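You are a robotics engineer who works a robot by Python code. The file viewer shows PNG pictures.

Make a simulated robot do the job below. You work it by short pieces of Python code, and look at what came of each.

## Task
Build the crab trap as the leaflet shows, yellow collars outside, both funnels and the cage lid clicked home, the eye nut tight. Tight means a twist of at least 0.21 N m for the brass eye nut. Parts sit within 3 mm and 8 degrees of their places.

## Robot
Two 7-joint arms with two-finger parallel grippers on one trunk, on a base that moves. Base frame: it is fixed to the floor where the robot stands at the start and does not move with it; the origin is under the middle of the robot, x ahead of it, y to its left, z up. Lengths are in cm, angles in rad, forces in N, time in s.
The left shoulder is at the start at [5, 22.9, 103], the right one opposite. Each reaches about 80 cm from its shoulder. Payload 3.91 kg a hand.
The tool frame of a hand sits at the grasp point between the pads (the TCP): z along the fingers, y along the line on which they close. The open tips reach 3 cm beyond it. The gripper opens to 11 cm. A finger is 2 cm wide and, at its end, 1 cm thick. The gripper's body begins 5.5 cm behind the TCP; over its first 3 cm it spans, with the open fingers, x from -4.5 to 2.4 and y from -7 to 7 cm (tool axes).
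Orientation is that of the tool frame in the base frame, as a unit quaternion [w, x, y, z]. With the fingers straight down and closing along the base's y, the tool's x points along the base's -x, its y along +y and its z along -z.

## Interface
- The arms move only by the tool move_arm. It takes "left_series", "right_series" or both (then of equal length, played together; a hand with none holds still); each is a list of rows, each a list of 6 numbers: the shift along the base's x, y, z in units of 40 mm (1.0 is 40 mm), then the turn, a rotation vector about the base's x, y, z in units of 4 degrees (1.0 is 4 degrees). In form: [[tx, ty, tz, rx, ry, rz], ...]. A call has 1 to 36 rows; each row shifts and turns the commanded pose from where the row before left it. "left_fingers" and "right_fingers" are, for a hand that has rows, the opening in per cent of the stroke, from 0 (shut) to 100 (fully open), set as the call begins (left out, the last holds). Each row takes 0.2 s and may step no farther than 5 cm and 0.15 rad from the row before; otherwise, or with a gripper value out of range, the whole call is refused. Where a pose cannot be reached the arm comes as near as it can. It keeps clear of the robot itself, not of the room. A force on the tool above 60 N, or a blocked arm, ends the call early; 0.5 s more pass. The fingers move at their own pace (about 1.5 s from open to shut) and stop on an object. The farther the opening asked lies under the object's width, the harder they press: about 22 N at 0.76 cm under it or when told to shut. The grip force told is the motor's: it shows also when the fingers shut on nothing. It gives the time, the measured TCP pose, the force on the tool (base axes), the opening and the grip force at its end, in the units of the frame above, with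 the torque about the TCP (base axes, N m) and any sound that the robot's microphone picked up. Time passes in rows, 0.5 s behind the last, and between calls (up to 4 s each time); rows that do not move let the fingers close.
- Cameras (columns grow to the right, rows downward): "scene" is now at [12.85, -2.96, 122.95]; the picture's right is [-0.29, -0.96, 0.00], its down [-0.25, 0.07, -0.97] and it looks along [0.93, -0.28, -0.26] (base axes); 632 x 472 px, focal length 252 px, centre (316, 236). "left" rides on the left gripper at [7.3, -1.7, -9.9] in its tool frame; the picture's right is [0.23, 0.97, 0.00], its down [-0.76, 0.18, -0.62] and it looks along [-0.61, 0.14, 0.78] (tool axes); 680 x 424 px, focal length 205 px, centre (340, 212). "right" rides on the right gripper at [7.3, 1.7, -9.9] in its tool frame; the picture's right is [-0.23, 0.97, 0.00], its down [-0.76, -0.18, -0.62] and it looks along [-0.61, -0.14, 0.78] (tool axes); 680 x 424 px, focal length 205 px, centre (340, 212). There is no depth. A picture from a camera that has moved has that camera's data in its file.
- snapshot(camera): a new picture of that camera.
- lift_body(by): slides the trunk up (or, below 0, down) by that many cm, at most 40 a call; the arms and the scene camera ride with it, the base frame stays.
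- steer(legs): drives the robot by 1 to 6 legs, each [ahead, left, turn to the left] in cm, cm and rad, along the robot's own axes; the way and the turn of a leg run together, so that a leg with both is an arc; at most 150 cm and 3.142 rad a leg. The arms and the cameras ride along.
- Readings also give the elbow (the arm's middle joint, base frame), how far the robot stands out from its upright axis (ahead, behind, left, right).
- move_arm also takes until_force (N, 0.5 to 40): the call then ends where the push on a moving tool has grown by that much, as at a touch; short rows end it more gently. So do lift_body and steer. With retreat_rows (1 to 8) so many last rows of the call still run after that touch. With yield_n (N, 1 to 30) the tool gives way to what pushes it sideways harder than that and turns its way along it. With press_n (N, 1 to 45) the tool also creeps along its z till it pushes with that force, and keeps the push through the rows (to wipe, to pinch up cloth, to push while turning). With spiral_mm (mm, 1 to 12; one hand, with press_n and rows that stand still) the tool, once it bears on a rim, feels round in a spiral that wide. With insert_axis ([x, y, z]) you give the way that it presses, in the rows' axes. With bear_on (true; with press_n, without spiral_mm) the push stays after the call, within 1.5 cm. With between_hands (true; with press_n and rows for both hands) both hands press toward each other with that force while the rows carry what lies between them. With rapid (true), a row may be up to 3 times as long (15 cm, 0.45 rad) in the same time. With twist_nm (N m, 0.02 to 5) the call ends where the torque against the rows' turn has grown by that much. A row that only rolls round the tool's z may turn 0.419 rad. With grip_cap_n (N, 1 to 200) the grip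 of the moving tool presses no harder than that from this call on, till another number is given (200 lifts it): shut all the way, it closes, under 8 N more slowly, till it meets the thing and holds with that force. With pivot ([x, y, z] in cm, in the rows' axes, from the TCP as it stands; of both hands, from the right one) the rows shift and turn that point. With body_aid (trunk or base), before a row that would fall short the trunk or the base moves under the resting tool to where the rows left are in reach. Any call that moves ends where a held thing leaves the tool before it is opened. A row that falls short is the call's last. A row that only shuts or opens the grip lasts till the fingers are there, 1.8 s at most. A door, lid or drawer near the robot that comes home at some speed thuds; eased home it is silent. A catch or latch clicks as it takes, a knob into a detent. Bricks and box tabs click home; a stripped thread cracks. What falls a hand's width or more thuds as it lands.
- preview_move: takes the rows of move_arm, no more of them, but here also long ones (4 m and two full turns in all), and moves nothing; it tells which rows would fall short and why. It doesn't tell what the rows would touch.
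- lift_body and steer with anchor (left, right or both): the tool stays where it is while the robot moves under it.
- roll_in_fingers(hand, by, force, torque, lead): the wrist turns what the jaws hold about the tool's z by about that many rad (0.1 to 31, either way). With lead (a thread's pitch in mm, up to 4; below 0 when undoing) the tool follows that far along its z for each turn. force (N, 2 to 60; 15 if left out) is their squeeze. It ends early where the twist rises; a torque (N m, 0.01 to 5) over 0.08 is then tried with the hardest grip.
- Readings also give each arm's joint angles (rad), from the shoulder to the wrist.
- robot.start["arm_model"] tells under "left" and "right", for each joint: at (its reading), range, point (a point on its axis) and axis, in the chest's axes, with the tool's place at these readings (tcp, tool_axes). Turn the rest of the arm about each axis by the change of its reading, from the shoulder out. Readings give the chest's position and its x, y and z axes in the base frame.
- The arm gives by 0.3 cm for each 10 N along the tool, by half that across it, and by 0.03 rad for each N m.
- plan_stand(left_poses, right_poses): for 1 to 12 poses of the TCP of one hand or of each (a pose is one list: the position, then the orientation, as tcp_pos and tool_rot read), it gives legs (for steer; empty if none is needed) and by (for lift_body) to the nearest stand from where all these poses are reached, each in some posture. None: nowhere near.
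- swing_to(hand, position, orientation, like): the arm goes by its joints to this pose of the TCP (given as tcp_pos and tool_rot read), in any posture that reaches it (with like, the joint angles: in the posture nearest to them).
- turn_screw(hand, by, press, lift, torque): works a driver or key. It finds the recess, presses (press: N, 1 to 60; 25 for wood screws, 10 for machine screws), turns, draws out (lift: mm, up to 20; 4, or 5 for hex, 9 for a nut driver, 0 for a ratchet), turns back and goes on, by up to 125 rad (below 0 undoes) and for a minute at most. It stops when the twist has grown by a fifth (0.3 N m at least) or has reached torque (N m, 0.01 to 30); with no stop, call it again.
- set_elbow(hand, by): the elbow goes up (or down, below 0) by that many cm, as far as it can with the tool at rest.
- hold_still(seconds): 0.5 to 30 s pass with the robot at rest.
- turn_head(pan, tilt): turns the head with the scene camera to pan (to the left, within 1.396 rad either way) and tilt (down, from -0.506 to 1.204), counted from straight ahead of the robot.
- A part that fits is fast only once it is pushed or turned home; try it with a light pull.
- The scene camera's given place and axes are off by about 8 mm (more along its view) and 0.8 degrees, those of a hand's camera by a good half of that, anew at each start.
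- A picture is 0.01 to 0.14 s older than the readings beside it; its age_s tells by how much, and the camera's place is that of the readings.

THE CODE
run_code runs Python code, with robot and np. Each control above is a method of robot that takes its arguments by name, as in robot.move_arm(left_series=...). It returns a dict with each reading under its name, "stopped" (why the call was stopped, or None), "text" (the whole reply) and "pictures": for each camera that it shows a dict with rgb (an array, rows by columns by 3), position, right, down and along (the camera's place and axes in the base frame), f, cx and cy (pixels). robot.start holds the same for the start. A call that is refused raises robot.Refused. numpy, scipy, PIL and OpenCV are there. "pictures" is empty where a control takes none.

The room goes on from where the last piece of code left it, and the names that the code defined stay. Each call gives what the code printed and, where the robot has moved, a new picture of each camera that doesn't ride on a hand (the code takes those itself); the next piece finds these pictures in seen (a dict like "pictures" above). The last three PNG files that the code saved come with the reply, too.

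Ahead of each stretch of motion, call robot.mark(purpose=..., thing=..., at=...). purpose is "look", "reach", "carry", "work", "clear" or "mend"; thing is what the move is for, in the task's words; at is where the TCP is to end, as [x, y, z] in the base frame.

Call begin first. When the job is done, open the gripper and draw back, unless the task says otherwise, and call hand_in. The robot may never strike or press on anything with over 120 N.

Request:
begin()

```text
The code runs in /workdir/runs/start0.
clock: 0.0
left_tcp_pos: [46.94, 10.05, 112.76]
left_tool_rot: [0.0, 0.0, 1.0, 0.0]
left_ft_force: [-0.2, -0.1, 0.8]
left_moment: [0.06, -0.01, -0.02]
left_finger_gap: 10.99
left_gripper_force: 0.1
left_joint angles: [2.096, 0.344, -1.443, 1.211, -1.182, 2.011, -2.152]
left_elbow: [30.61, 31.51, 118.39]
right_tcp_pos: [37.67, -17.76, 102.94]
right_tool_rot: [0.001, 0.0, 1.0, -0.001]
right_ft_force: [0.7, 1.0, -0.1]
right_moment: [0.0, 0.01, -0.01]
right_finger_gap: 10.98
right_gripper_force: 0.1
right_joint angles: [1.775, 0.759, -1.173, 1.925, -1.216, 2.011, -1.864]
right_elbow: [28.08, -42.95, 108.42]
trunk travel left (down, up): [-25.0, 25.3]
robot x, y, heading: [0.05, -0.15, -0.001]
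stands out: [51.7, 29.5, 38.1, 49.7]
chest position: [-0.06, -0.07, 103.03]
chest axes: [[1.0, 0.0, 0.0], [0.0, 1.0, 0.0], [0.0, 0.0, 1.0]]
head pan, tilt: [-0.291, 0.262]
at 0 s; pictures: scene
```

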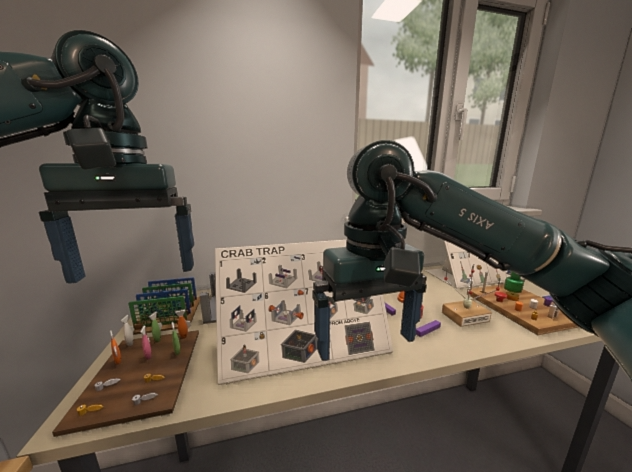

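```python
from PIL import Image
import cv2
print(robot.start.keys())
def save(p,name,scale=1):
    im=Image.fromarray(p['rgb'])
    if scale!=1: im=im.resize((int(im.width*scale),int(im.height*scale)),Image.LANCZOS)
    im.save(name)
P={}
for c in ['scene','left','right']:
    r=robot.snapshot(camera=c)
    print(r.keys())
    p=r['pictures'][c]
    P[c]=p
    print({k:v for k,v in p.items() if k!='rgb'})
    save(p,c+'.png',2)
print(robot.start['arm_model'])
```

```text
dict_keys(['stopped', 'text', 'clock', 'left_tcp_pos', 'left_tool_rot', 'left_ft_force', 'left_moment', 'left_finger_gap', 'left_gripper_force', 'left_joint angles', 'left_elbow', 'right_tcp_pos', 'right_tool_rot', 'right_ft_force', 'right_moment', 'right_finger_gap', 'right_gripper_force', 'right_joint angles', 'right_elbow', 'trunk travel left (down, up)', 'robot x, y, heading', 'stands out', 'chest position', 'chest axes', 'head pan, tilt', 'pictures', 'arm_model'])
dict_keys(['stopped', 'text', 'taken', 'pictures'])
{'position': array([ 12.85,  -2.96, 122.95]), 'right': array([-0.2867, -0.958 ,  0.    ]), 'down': array([-0.2477,  0.0741, -0.966 ]), 'along': array([ 0.9254, -0.2769, -0.2586]), 'f': 251.6, 'cx': 316.0, 'cy': 236.0, 'age_s': 0.039}
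dict_keys(['stopped', 'text', 'taken', 'pictures'])
{'position': array([ 39.64,   8.37, 122.54]), 'right': array([-2.266e-01,  9.740e-01,  2.000e-04]), 'down': array([0.7621, 0.1772, 0.6227]), 'along': array([ 0.6064,  0.1414, -0.7825]), 'f': 204.9, 'cx': 340.0, 'cy': 212.0, 'age_s': 0.047}
dict_keys(['stopped', 'text', 'taken', 'pictures'])
{'position': array([ 30.32, -16.06, 112.77]), 'right': array([2.287e-01, 9.735e-01, 1.000e-04]), 'down': array([ 0.7612, -0.1788,  0.6235]), 'along': array([ 0.6069, -0.1425, -0.7819]), 'f': 204.9, 'cx': 340.0, 'cy': 212.0, 'age_s': 0.05}
{'left': {'at': [2.09562, 0.34313, -1.44286, 1.21213, -1.18106, 2.00992, -2.15217], 'range': [[-1.15192, 2.96706], [-0.40143, 2.56563], [-2.56563, 2.56563], [0.03491, 2.51327], [-2.86234, 2.86234], [-2.00713, 2.00713], [-3.00197, 3.00197]], 'point': [[5.0, 16.46, 0.0], [5.0, 22.9, 0.0], [12.58, 26.03, 4.39], [30.71, 31.46, 15.18], [36.85, 25.49, 19.96], [46.98, 10.06, 28.64], [46.99, 10.06, 23.14]], 'axis': [[0.0, -1.0, 0.0], [-0.501, 0.0, 0.8654], [-0.815, -0.3365, -0.4718], [0.5341, -0.1201, -0.8369], [-0.4967, 0.7564, -0.4256], [0.8357, 0.5491, 0.0005], [-0.0007, 0.0001, 1.0]], 'slides': [False, False, False, False, False, False, False], 'tcp': [47.0, 10.06, 9.64], 'tool_axes': [[-1.0, 0.0001, -0.0007], [0.0001, 1.0, -0.0001], [0.0007, -0.0001, -1.0]]}, 'right': {'at': [1.77465, 0.75869, -1.17286, 1.92562, -1.21615, 2.00992, -1.86436], 'range': [[-1.15192, 2.96706], [-0.40143, 2.56563], [-2.56563, 2.56563], [0.03491, 2.51327], [-2.86234, 2.86234], [-2.00713, 2.00713], [-3.00197, 3.00197]], 'point': [[5.0, -16.46, 0.0], [5.0, -22.9, 0.0], [11.61, -29.3, 1.37], [28.12, -42.89, 5.57], [32.34, -35.4, 10.28], [37.68, -17.72, 18.95], [37.68, -17.72, 13.45]], 'axis': [[0.0, -1.0, 0.0], [0.2024, 0.0, -0.9793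], [0.7107, -0.688, 0.1469], [-0.4477, -0.2812, 0.8488], [0.2619, 0.8664, 0.4252], [-0.9572, 0.2893, 0.0001], [0.0, 0.0, -1.0]], 'slides': [False, False, False, False, False, False, False], 'tcp': [37.68, -17.72, -0.05], 'tool_axes': [[-1.0, -0.0001, 0.0], [-0.0001, 1.0, 0.0], [0.0, 0.0, -1.0]]}}
at 0 s; pictures: scene.png, left.png, right.png
```

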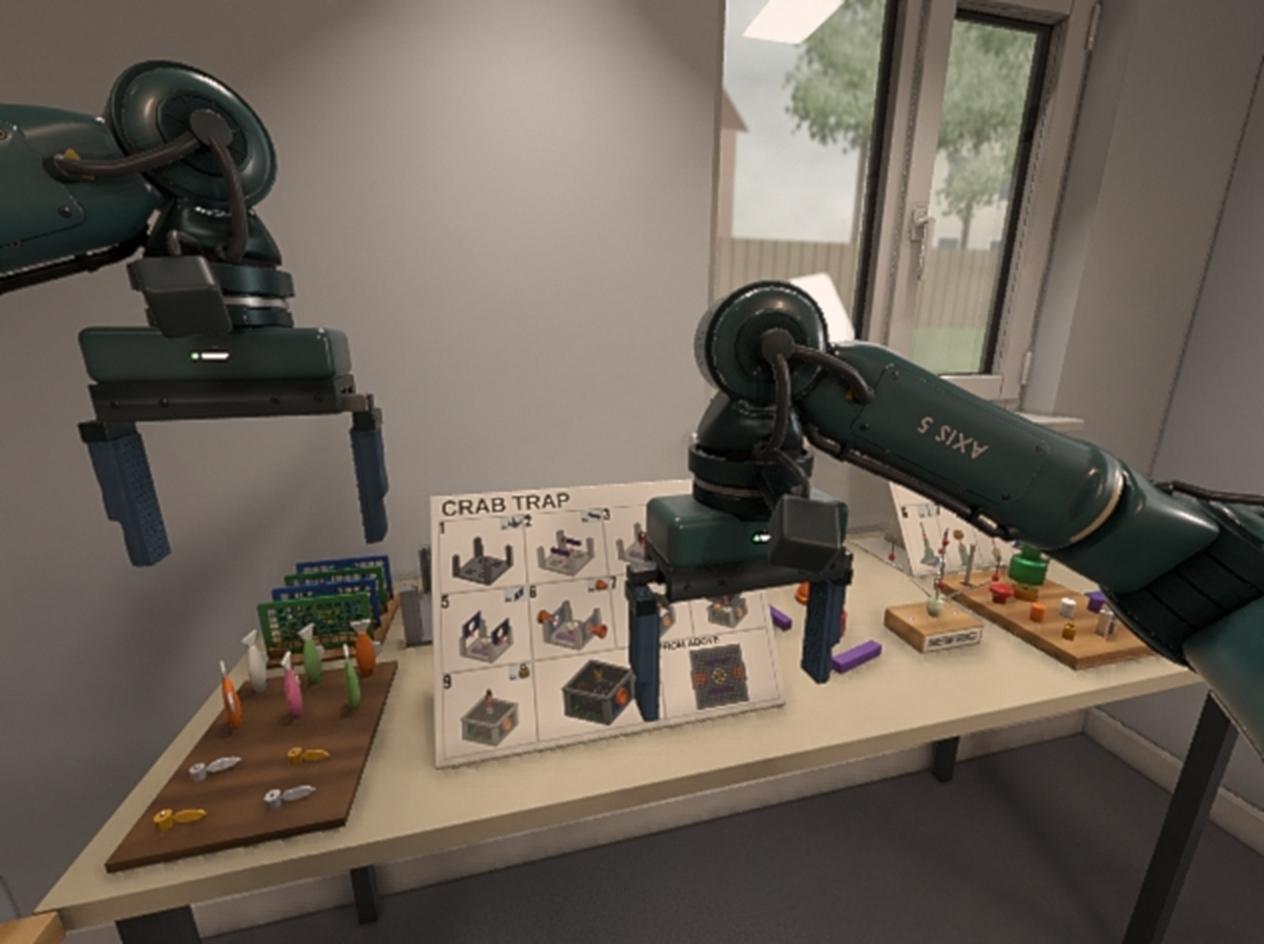

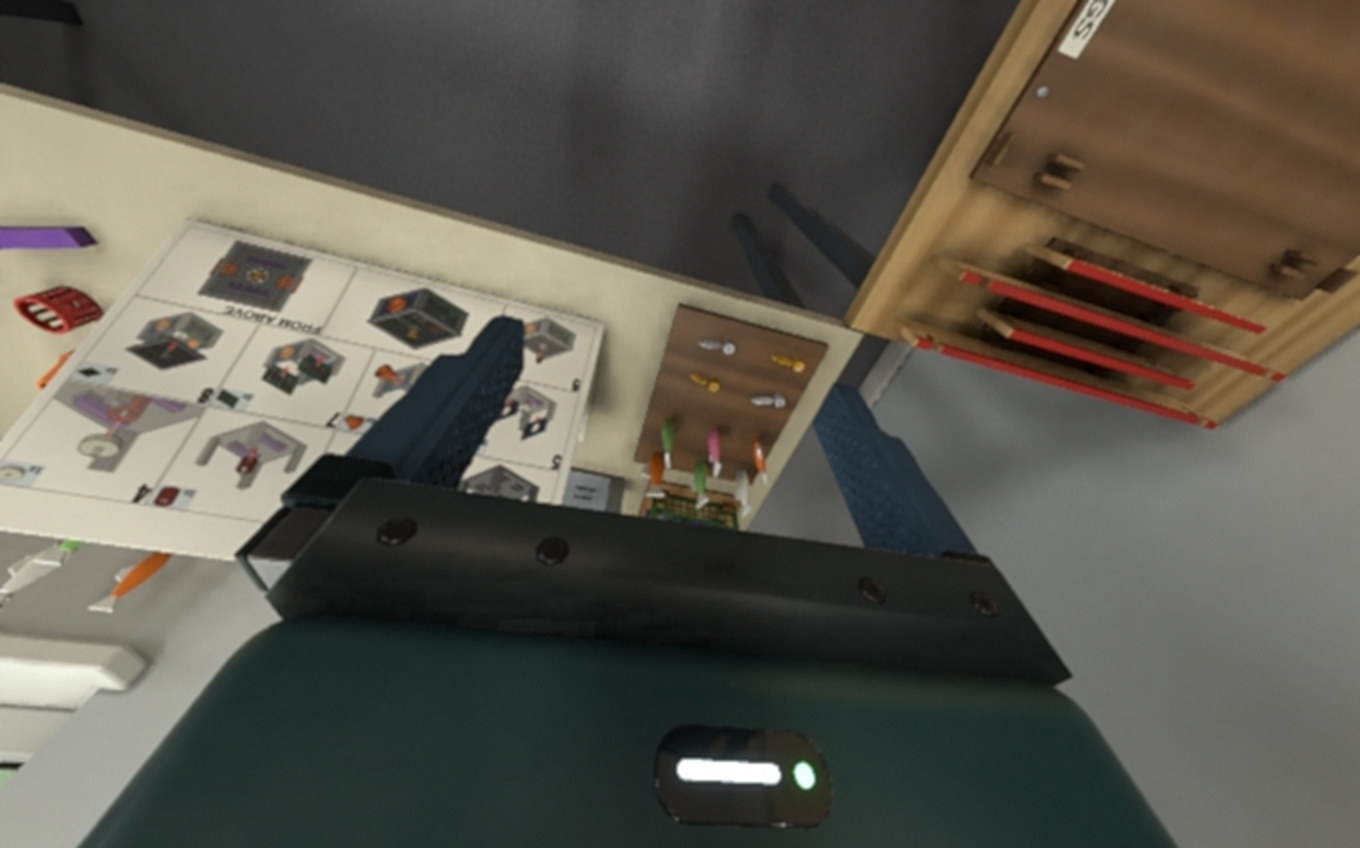

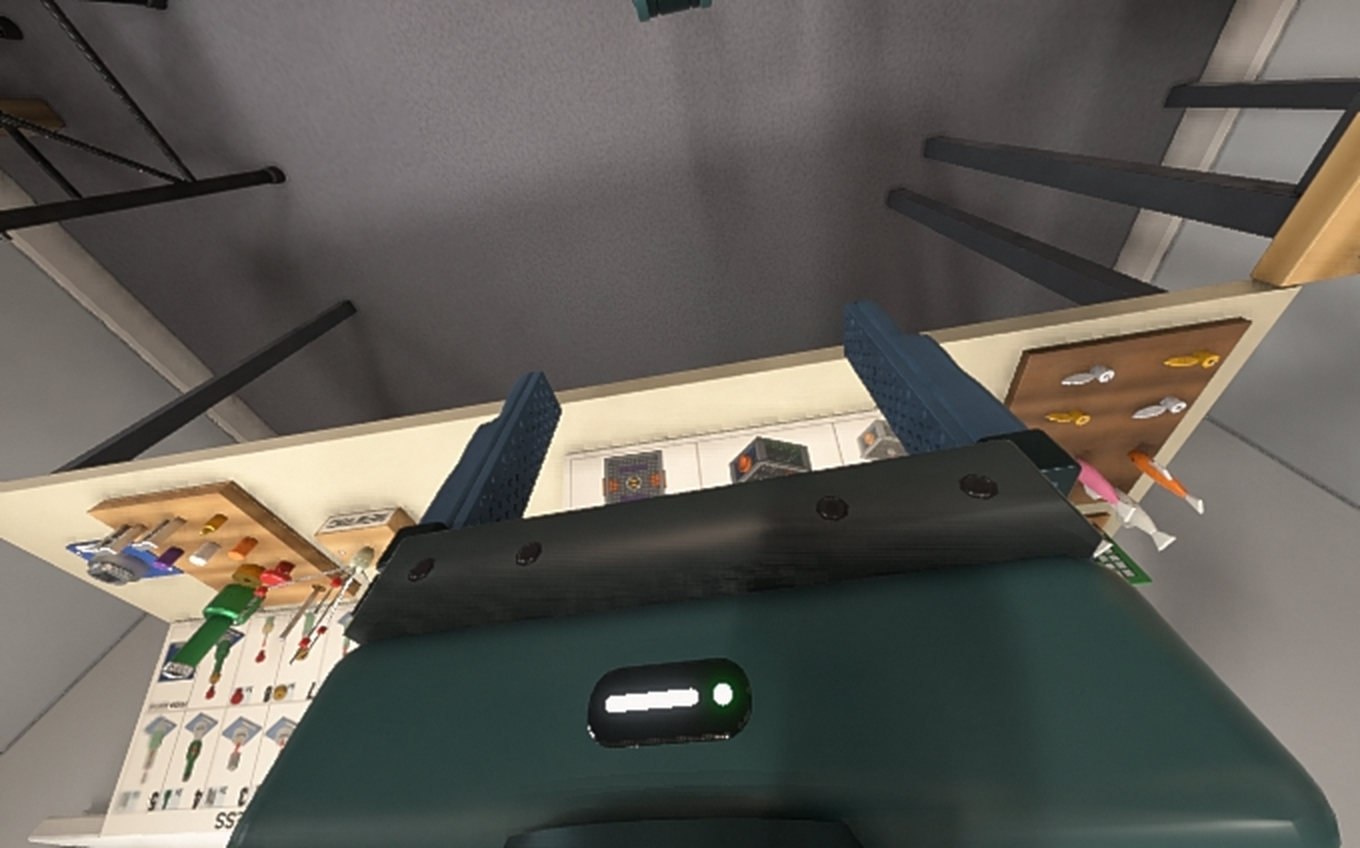

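```python
def ray(p,u,v):
    d=p['along']+p['right']*(u-p['cx'])/p['f']+p['down']*(v-p['cy'])/p['f']
    return np.array(p['position'],float),d/np.linalg.norm(d)
def onz(p,u,v,z):
    o,d=ray(p,u,v); return o+d*(z-o[2])/d[2]
def proj(p,X):
    d=np.array(X,float)-p['position']; zz=d@p['along']
    return np.array([p['cx']+p['f']*(d@p['right'])/zz,p['cy']+p['f']*(d@p['down'])/zz]).T
def tri(*obs):
    A=np.zeros((3,3));b=np.zeros(3)
    for p,u,v in obs:
        o,d=ray(p,u,v);M=np.eye(3)-np.outer(d,d);A+=M;b+=M@o
    X=np.linalg.solve(A,b)
    return X,[np.round(proj(p,X)-[u,v],1) for p,u,v in obs]
def crop(p,box,name,scale=4,rot=False):
    im=Image.fromarray(p['rgb']).crop(box)
    im=im.resize((int(im.width*scale),int(im.height*scale)),Image.BICUBIC)
    if rot: im=im.rotate(180)
    im.save(name)
np.set_printoptions(precision=2,suppress=True)
S,L,R=P['scene'],P['left'],P['right']
print('leaflet bl',tri((S,218,383),(L,302,162)))
print('leaflet br',tri((S,392,352),(L,95,111),(R,284,227)))
print('board corner',tri((S,172,412),(L,341,152),(R,511,175)))
print('table corner',tri((S,18,456),(L,431,167),(R,650,143)))
crop(S,(200,220,440,400),'a.png',5)
crop(L,(0,80,340,320),'b.png',4,True)
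```

```text
leaflet bl (array([61.58,  4.55, 78.08]), [array([ 0.5, -0.4]), array([ 0.5, -0.2])])
leaflet br (array([ 59.98, -37.22,  77.18]), [array([-1.2,  0.2]), array([ 2.3, -2.1]), array([-2. ,  2.5])])
board corner (array([57.81, 12.88, 76.43]), [array([0.6, 2.7]), array([ 0.2, -0.4]), array([1.3, 2.5])])
table corner (array([56.42, 35.35, 76.5 ]), [array([1.4, 2.6]), array([ 1. , -0.5]), array([1.2, 2.7])])
at 0 s; pictures: a.png, b.png
```

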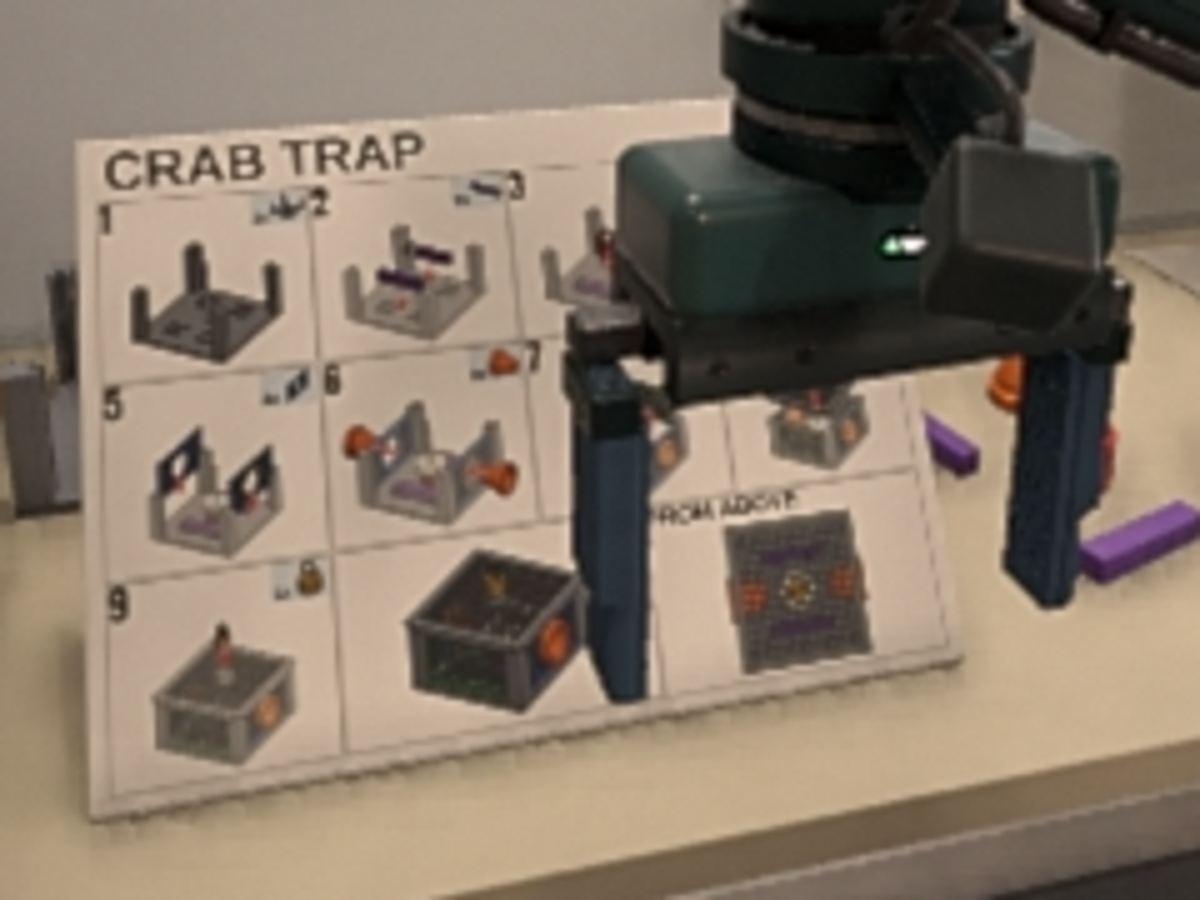

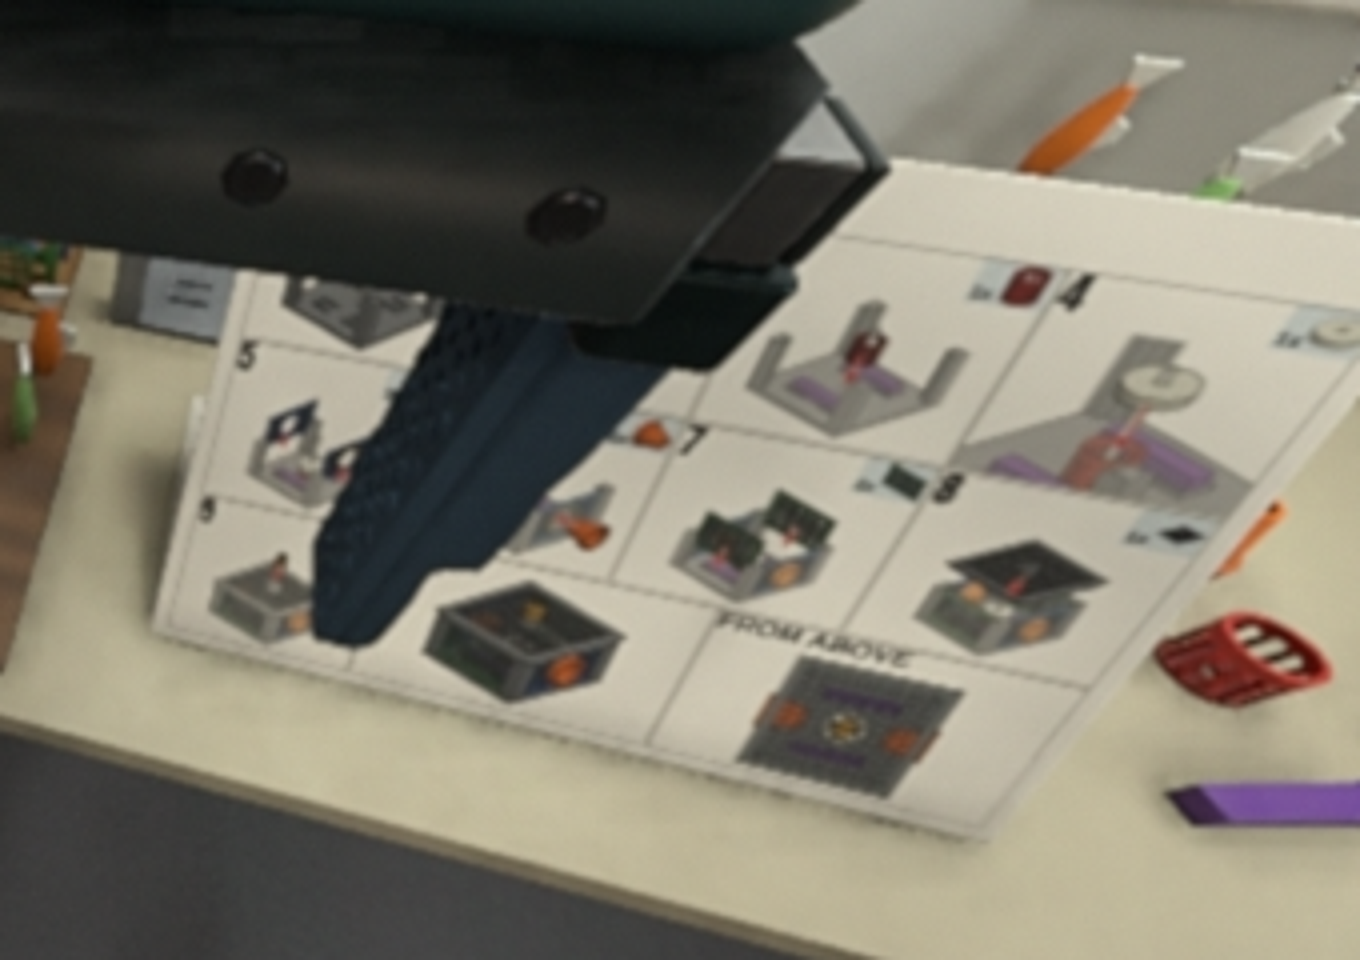

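```python
from scipy.spatial.transform import Rotation as Rot, Slerp
def q2R(q): return Rot.from_quat([q[1],q[2],q[3],q[0]])
def R2q(R):
    x=R.as_quat(); return [x[3],x[0],x[1],x[2]]
ST=dict(robot.start)
def upd(r,show=True):
    for k,v in r.items():
        if k not in('pictures','text'): ST[k]=v
    if show: brief(r)
    return r
def brief(r):
    print('t',r.get('clock'),'stopped:',r.get('stopped'))
    for h in('left','right'):
        if h+'_tcp_pos' in r:
            print(' ',h,r[h+'_tcp_pos'],r[h+'_tool_rot'],'F',r[h+'_ft_force'],'M',r[h+'_moment'],'gap',r[h+'_finger_gap'],'gf',r[h+'_gripper_force'])
    known=('clock','left_','right_','trunk travel','robot x','stands out','chest','head pan','at ')
    for l in r['text'].split('\n'):
        if not l.startswith(known): print('  >>',l)
def pose(h): return np.array(ST[h+'_tcp_pos'],float),q2R(ST[h+'_tool_rot'])
def path_rows(p0,R0,wps,step=4.0,astep=0.12,n=None,ease=True):
    # wps: list of (pos,Rot); piecewise-linear path, resampled with smooth start/stop
    ps=[np.array(p0,float)];Rs=[R0]
    for p,Rr in wps:
        ps.append(ps[-1] if p is None else np.array(p,float));Rs.append(Rs[-1] if Rr is None else Rr)
    seg=[max(np.linalg.norm(ps[i+1]-ps[i])/step,(Rs[i+1]*Rs[i].inv()).magnitude()/astep,1e-6) for i in range(len(ps)-1)]
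    cum=np.r_[0,np.cumsum(seg)];T=cum[-1]
    if n is None: n=max(1,int(np.ceil(T+(1.5 if ease and T>1 else 0))))
    w=np.ones(n)
    if ease and n>=3:
        w[0]=w[-1]=0.45
        if n>=6: w[1]=w[-2]=0.85
    s=np.r_[0,np.cumsum(w)]/w.sum()*T
    sl=Slerp(cum,Rot.concatenate(Rs))
    s=np.clip(s,0,T)
    pp=np.array([np.interp(s,cum,[p[k] for p in ps]) for k in range(3)]).T
    RR=sl(s)
    return [list((pp[i+1]-pp[i])/4.0)+list(np.degrees((RR[i+1]*RR[i].inv()).as_rotvec())/4.0) for i in range(n)]
def rows_for(h,wps,**k):
    p0,R0=pose(h); return path_rows(p0,R0,wps,**k)
def both_rows(lw,rw,**k):
    n=max(len(rows_for('left',lw,**k)),len(rows_for('right',rw,**k)))
    return rows_for('left',lw,n=n,**k),rows_for('right',rw,n=n,**k)
def down(yaw=0):  # fingers down; yaw 0: closing along y, camera on the robot's side
    return Rot.from_euler('z',yaw,degrees=True)*q2R([0,0,1,0])
lr,rr=both_rows([([40,28,113],down())],[([36,-42,112],down())])
print(robot.preview_move(left_series=lr,right_series=rr)['text'])
robot.mark(purpose='look',thing='leaflet',at=[36,-42,112])
r=upd(robot.move_arm(left_series=lr,right_series=rr))
r=upd(robot.turn_head(pan=-0.3,tilt=0.55))
S=robot.snapshot(camera='scene')['pictures']['scene']
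save(S,'s.png',2)
for c in('left','right'):
    P[c]=robot.snapshot(camera=c)['pictures'][c]
    crop(P[c],(0,0,680,424),c+'.png',2,True)
```

```text
every row is in reach
t 2.2 stopped: None
  left [40.04, 28.03, 112.88] [0.001, 0.0, 1.0, 0.0] F [0.1, -0.1, 0.8] M [-0.03, 0.02, 0.04] gap 10.99 gf 0.1
  right [36.11, -41.88, 111.92] [0.001, 0.0, 1.0, 0.0] F [0.1, 0.1, -0.9] M [-0.01, 0.0, 0.01] gap 10.98 gf 0.1
  >> left joints allow a turn about the tool's z of: [0.524, -5.585]
  >> right joints allow a turn about the tool's z of: [5.76, -0.175]
t 3.4 stopped: None
  left [40.05, 28.0, 112.87] [0.0, 0.0, 1.0, 0.0] F [-0.9, 0.5, -0.8] M [-0.01, 0.02, 0.04] gap 10.99 gf 0.0
  right [36.1, -41.89, 111.92] [0.001, 0.0, 1.0, -0.001] F [0.6, 0.2, -0.9] M [-0.05, -0.02, 0.0] gap 10.98 gf 0.0
at 3 s; pictures: scene, s.png, left.png, right.png
```

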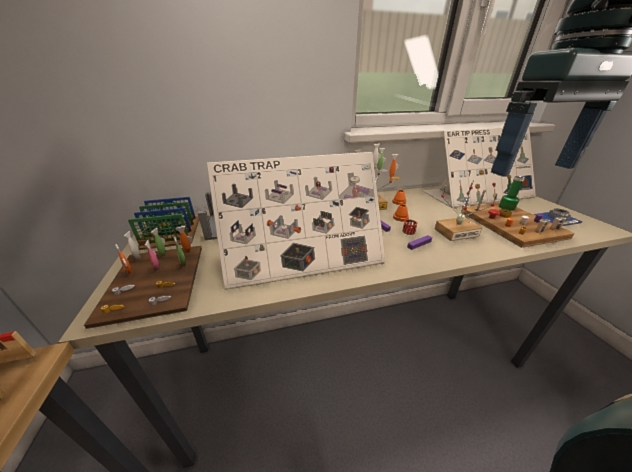

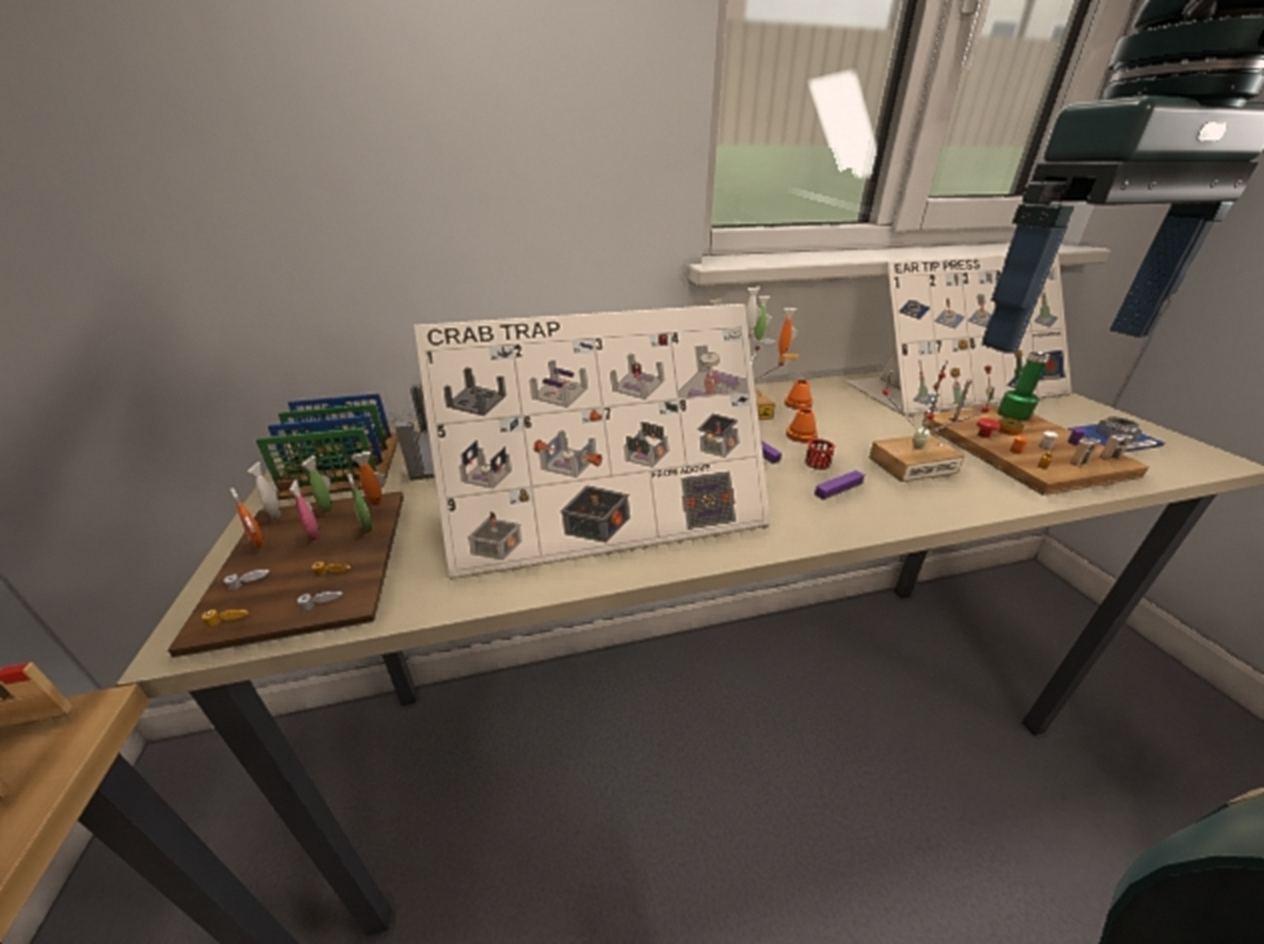

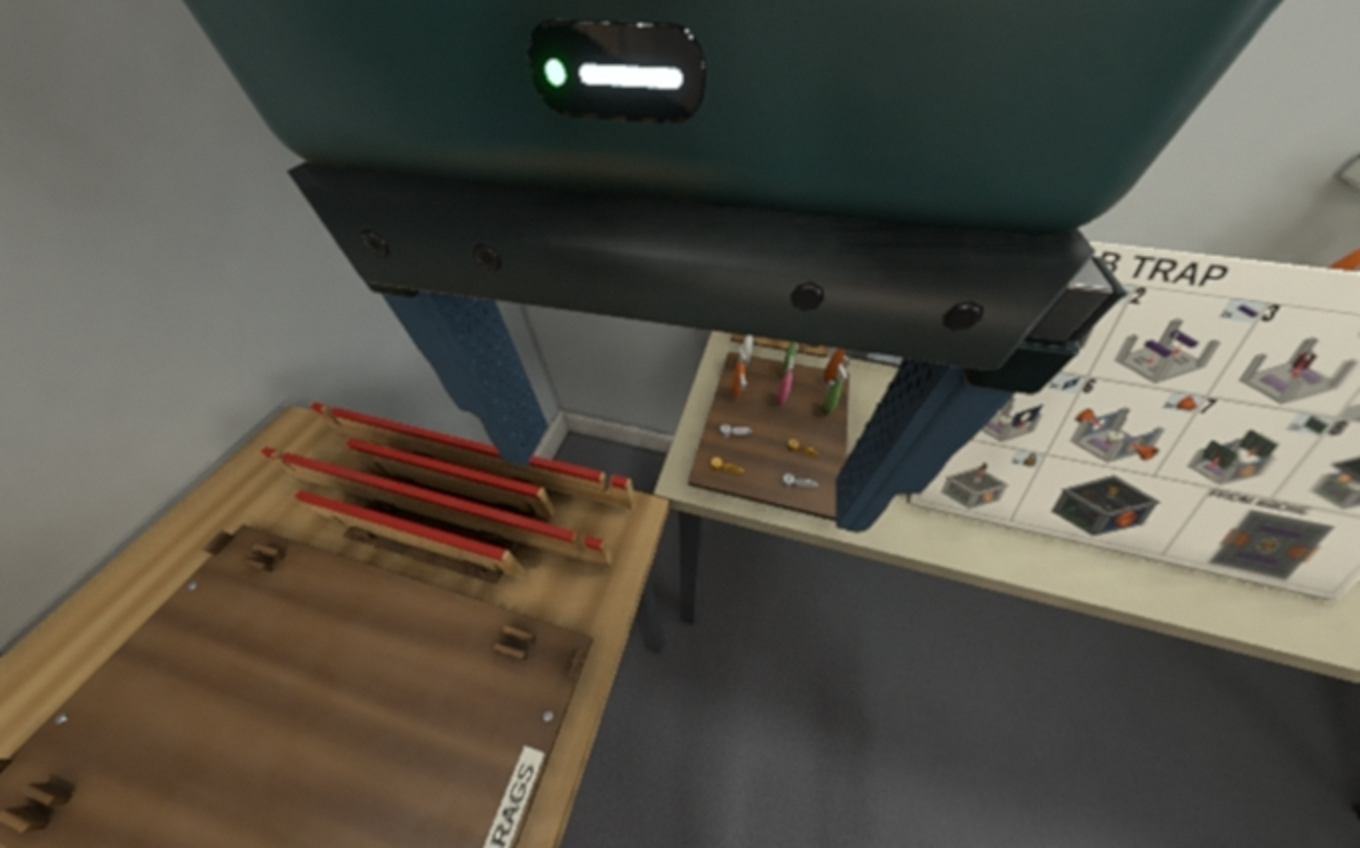

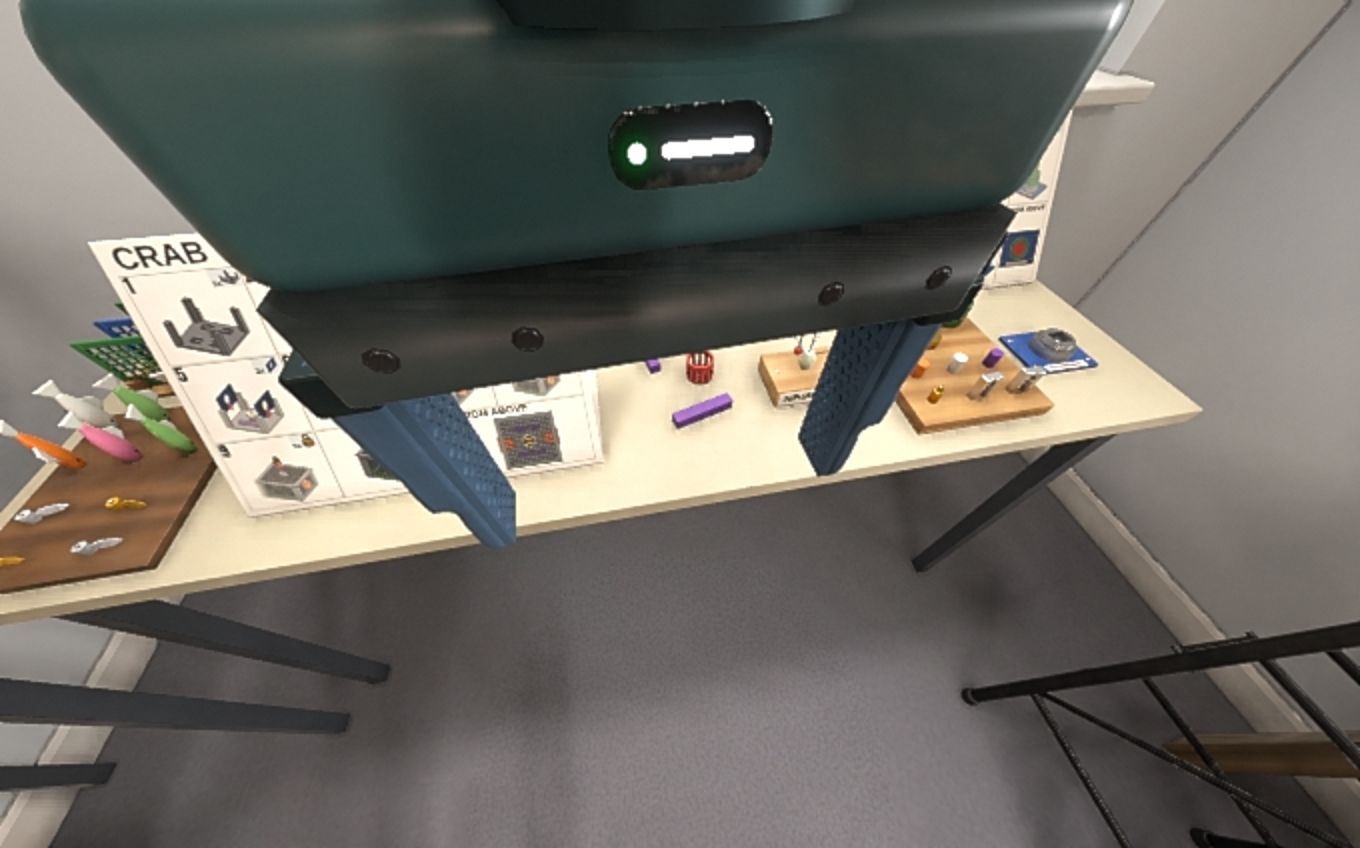

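```python
ims=[robot.snapshot(camera='scene')['pictures']['scene']['rgb'].astype(float) for i in range(6)]
S['rgb']=np.mean(ims,0).astype(np.uint8)
crop(S,(200,145,392,295),'a.png',7)
crop(S,(110,130,460,300),'b.png',4)
R=P['right'];L=P['left']
print('tl',tri((S,207.5,162),(R,680-45,424-121)))
print('tr',tri((S,372,152.5),(seen['scene'],372,152.5),(robot.start['pictures']['scene'],372,152.5))[0])
print('bl',tri((S,224,288),(R,680-124,424-258),(L,680-453,424-249)))
print('br',tri((S,384,263),(R,680-302,424-231),(L,680-668,424-299)))
print('cage',tri((S,410,226),(R,680-350,424-183)))
print('bar',tri((S,420,242),(R,680-351,424-205)))
print('table r corner',tri((S,631,237),(R,680-600,424-205)))
```

```text
tl (array([ 75.44,   3.51, 103.83]), [array([0.8, 2.1]), array([3.1, 2.7])])
tr [  3.29   2.23 122.32]
bl (array([61.94,  4.82, 77.64]), [array([-0.1,  0.6]), array([0.4, 3.3]), array([ 0.3, -2.7])])
br (array([ 59.66, -37.23,  77.73]), [array([-0.1, -0.9]), array([0.1, 2.2]), array([ 1.3, -3.7])])
cage (array([ 70.82, -52.9 ,  80.43]), [array([0.3, 0.4]), array([0.2, 0.4])])
bar (array([ 63.34, -51.3 ,  79.33]), [array([0.1, 0.1]), array([0. , 0.1])])
table r corner (array([  49.04, -122.91,   76.44]), [array([-0.9, -0.1]), array([-0.9, -0.3])])
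at 3 s; pictures: a.png, b.png
```

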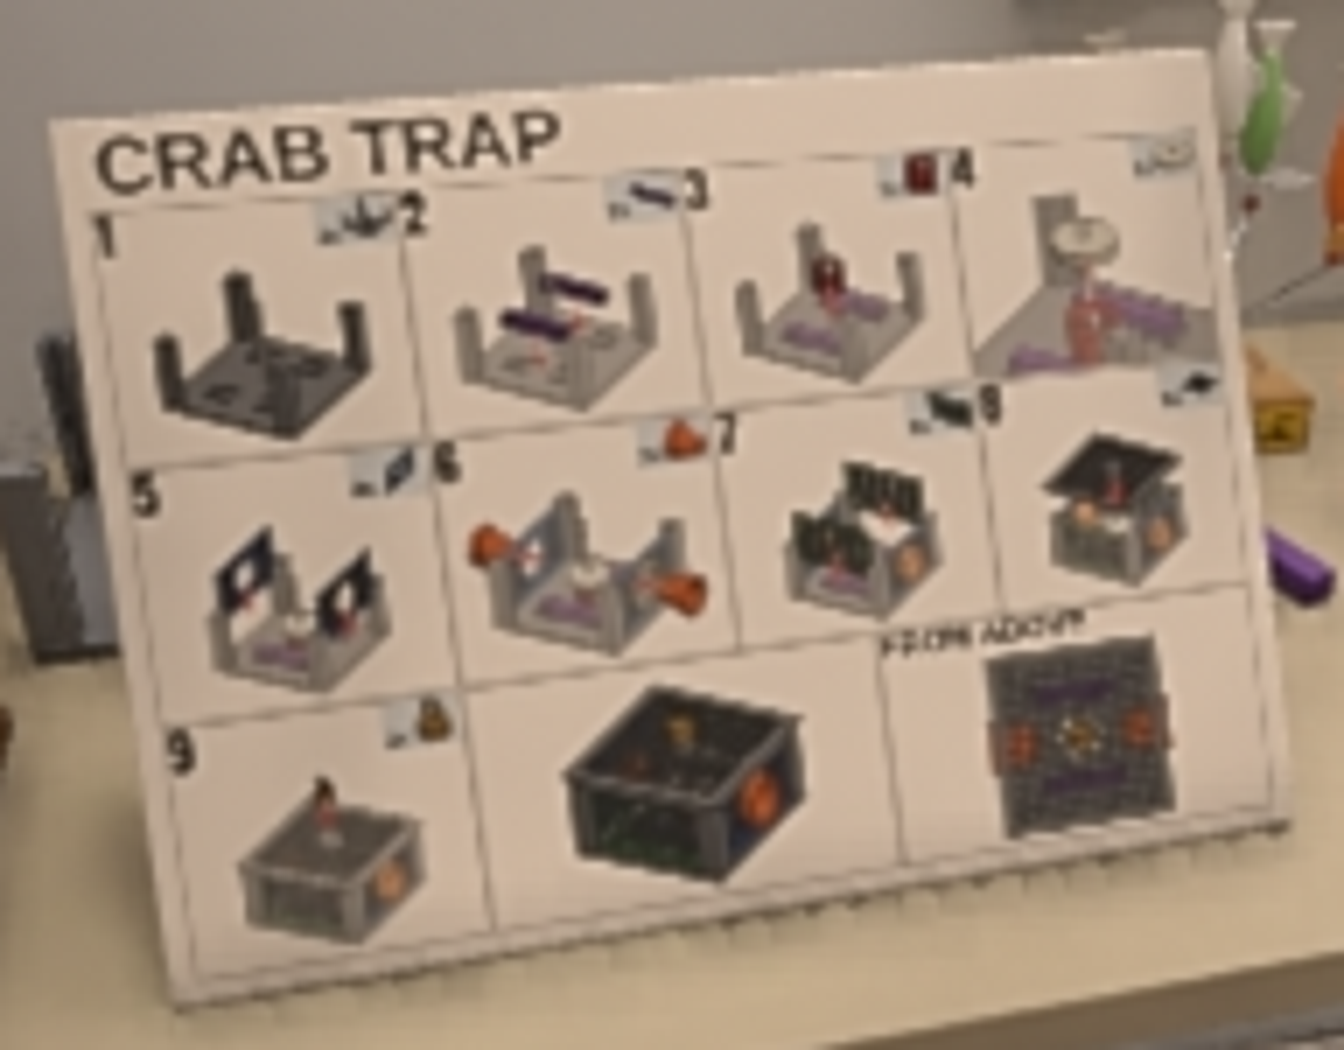

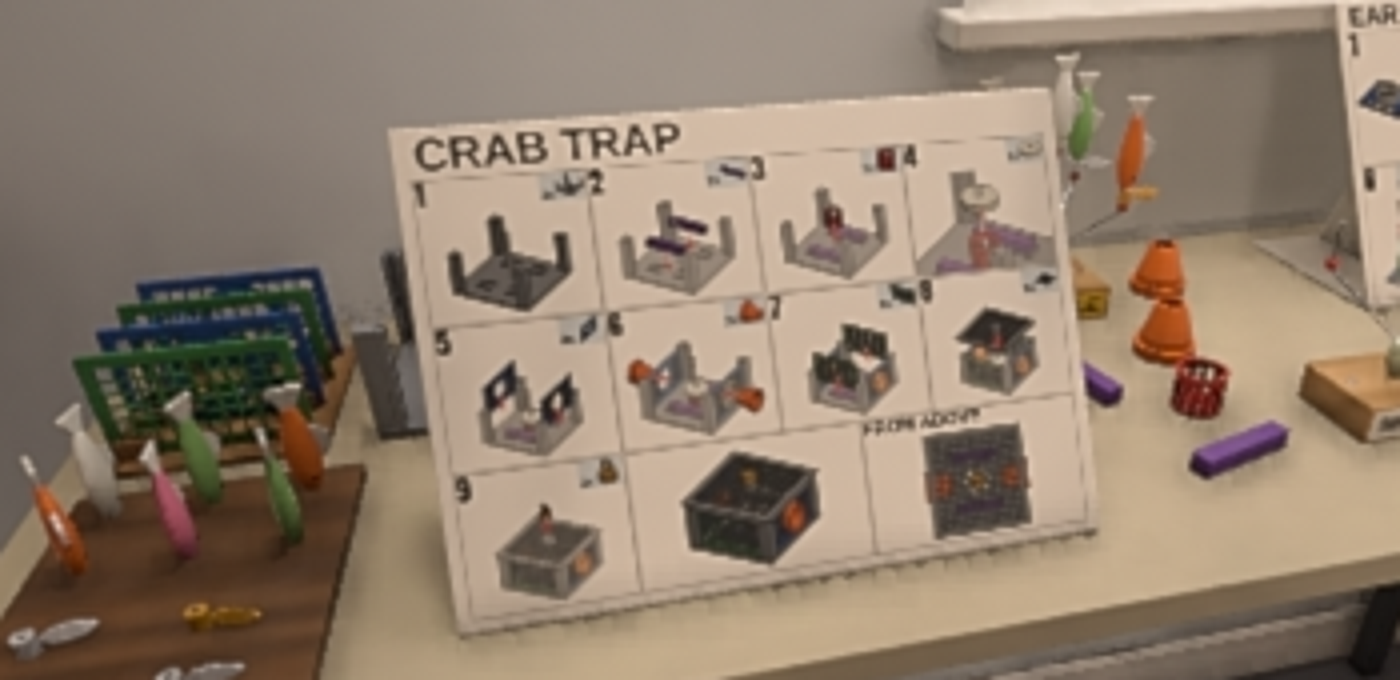

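```python
robot.mark(purpose='reach',thing='crab trap parts',at=[61,-42,136])
r=upd(robot.lift_body(by=24))
r=upd(robot.steer(legs=[[25,0,-0.045]]))
print(r['text'])
r=upd(robot.turn_head(pan=0,tilt=0.85))
def snap(c,n=1):
    ps=[robot.snapshot(camera=c)['pictures'][c] for i in range(n)]
    p=dict(ps[-1]);p['rgb']=np.mean([q['rgb'].astype(float) for q in ps],0).round().astype(np.uint8)
    return p
S1=snap('scene',4);L1=snap('left',4);R1=snap('right',4)
save(S1,'s.png',2);crop(L1,(0,0,680,424),'l.png',2,True);crop(R1,(0,0,680,424),'r.png',2,True)
```

```text
t 7.0 stopped: None
  left [40.04, 27.83, 136.86] [0.0, 0.0, 1.0, 0.0] F [0.0, 0.1, -0.4] M [-0.01, 0.0, -0.03] gap 10.99 gf 0.0
  right [35.84, -41.92, 136.04] [0.001, 0.0, 1.0, -0.001] F [-0.3, -0.7, 0.4] M [0.0, 0.04, -0.03] gap 10.98 gf 0.0
t 9.2 stopped: None
  left [66.58, 25.58, 136.84] [0.001, 0.023, 1.0, 0.001] F [0.0, 0.5, 0.4] M [0.01, 0.02, 0.02] gap 10.99 gf 0.0
  right [59.31, -43.96, 135.97] [0.0, 0.023, 1.0, 0.0] F [0.7, 0.2, 0.3] M [-0.04, -0.02, 0.01] gap 10.98 gf 0.1
clock: 9.2
left_tcp_pos: [66.58, 25.58, 136.84]
left_tool_rot: [0.001, 0.023, 1.0, 0.001]
left_ft_force: [0.0, 0.5, 0.4]
left_moment: [0.01, 0.02, 0.02]
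left_finger_gap: 10.99
left_gripper_force: 0.0
left_joint angles: [2.525, 0.855, -1.95, 1.585, -0.956, 1.929, -2.419]
left_elbow: [45.53, 43.51, 144.35]
right_tcp_pos: [59.31, -43.96, 135.97]
right_tool_rot: [0.0, 0.023, 1.0, 0.0]
right_ft_force: [0.7, 0.2, 0.3]
right_moment: [-0.04, -0.02, 0.01]
right_finger_gap: 10.98
right_gripper_force: 0.1
right_joint angles: [2.873, 1.101, -2.346, 1.576, -1.065, 2.011, -2.772]
right_elbow: [33.43, -51.16, 141.46]
trunk travel left (down, up): [-48.9, 1.4]
robot x, y, heading: [25.31, -0.42, -0.044]
stands out: [44.9, 29.5, 52.1, 56.6]
chest position: [25.36, -0.49, 126.92]
chest axes: [[0.999, -0.0458, -0.0006], [0.0458, 0.999, 0.0], [0.0006, 0.0, 1.0]]
head pan, tilt: [-0.302, 0.548]
t 10.4 stopped: None
  left [66.55, 25.59, 136.87] [0.001, 0.023, 1.0, 0.001] F [0.8, -0.5, -0.7] M [-0.02, -0.02, -0.01] gap 10.99 gf 0.0
  right [59.28, -43.96, 136.0] [0.0, 0.023, 1.0, 0.0] F [-0.2, 0.0, 0.7] M [0.0, -0.02, 0.0] gap 10.98 gf 0.0
at 10 s; pictures: scene, s.png, l.png, r.png
```

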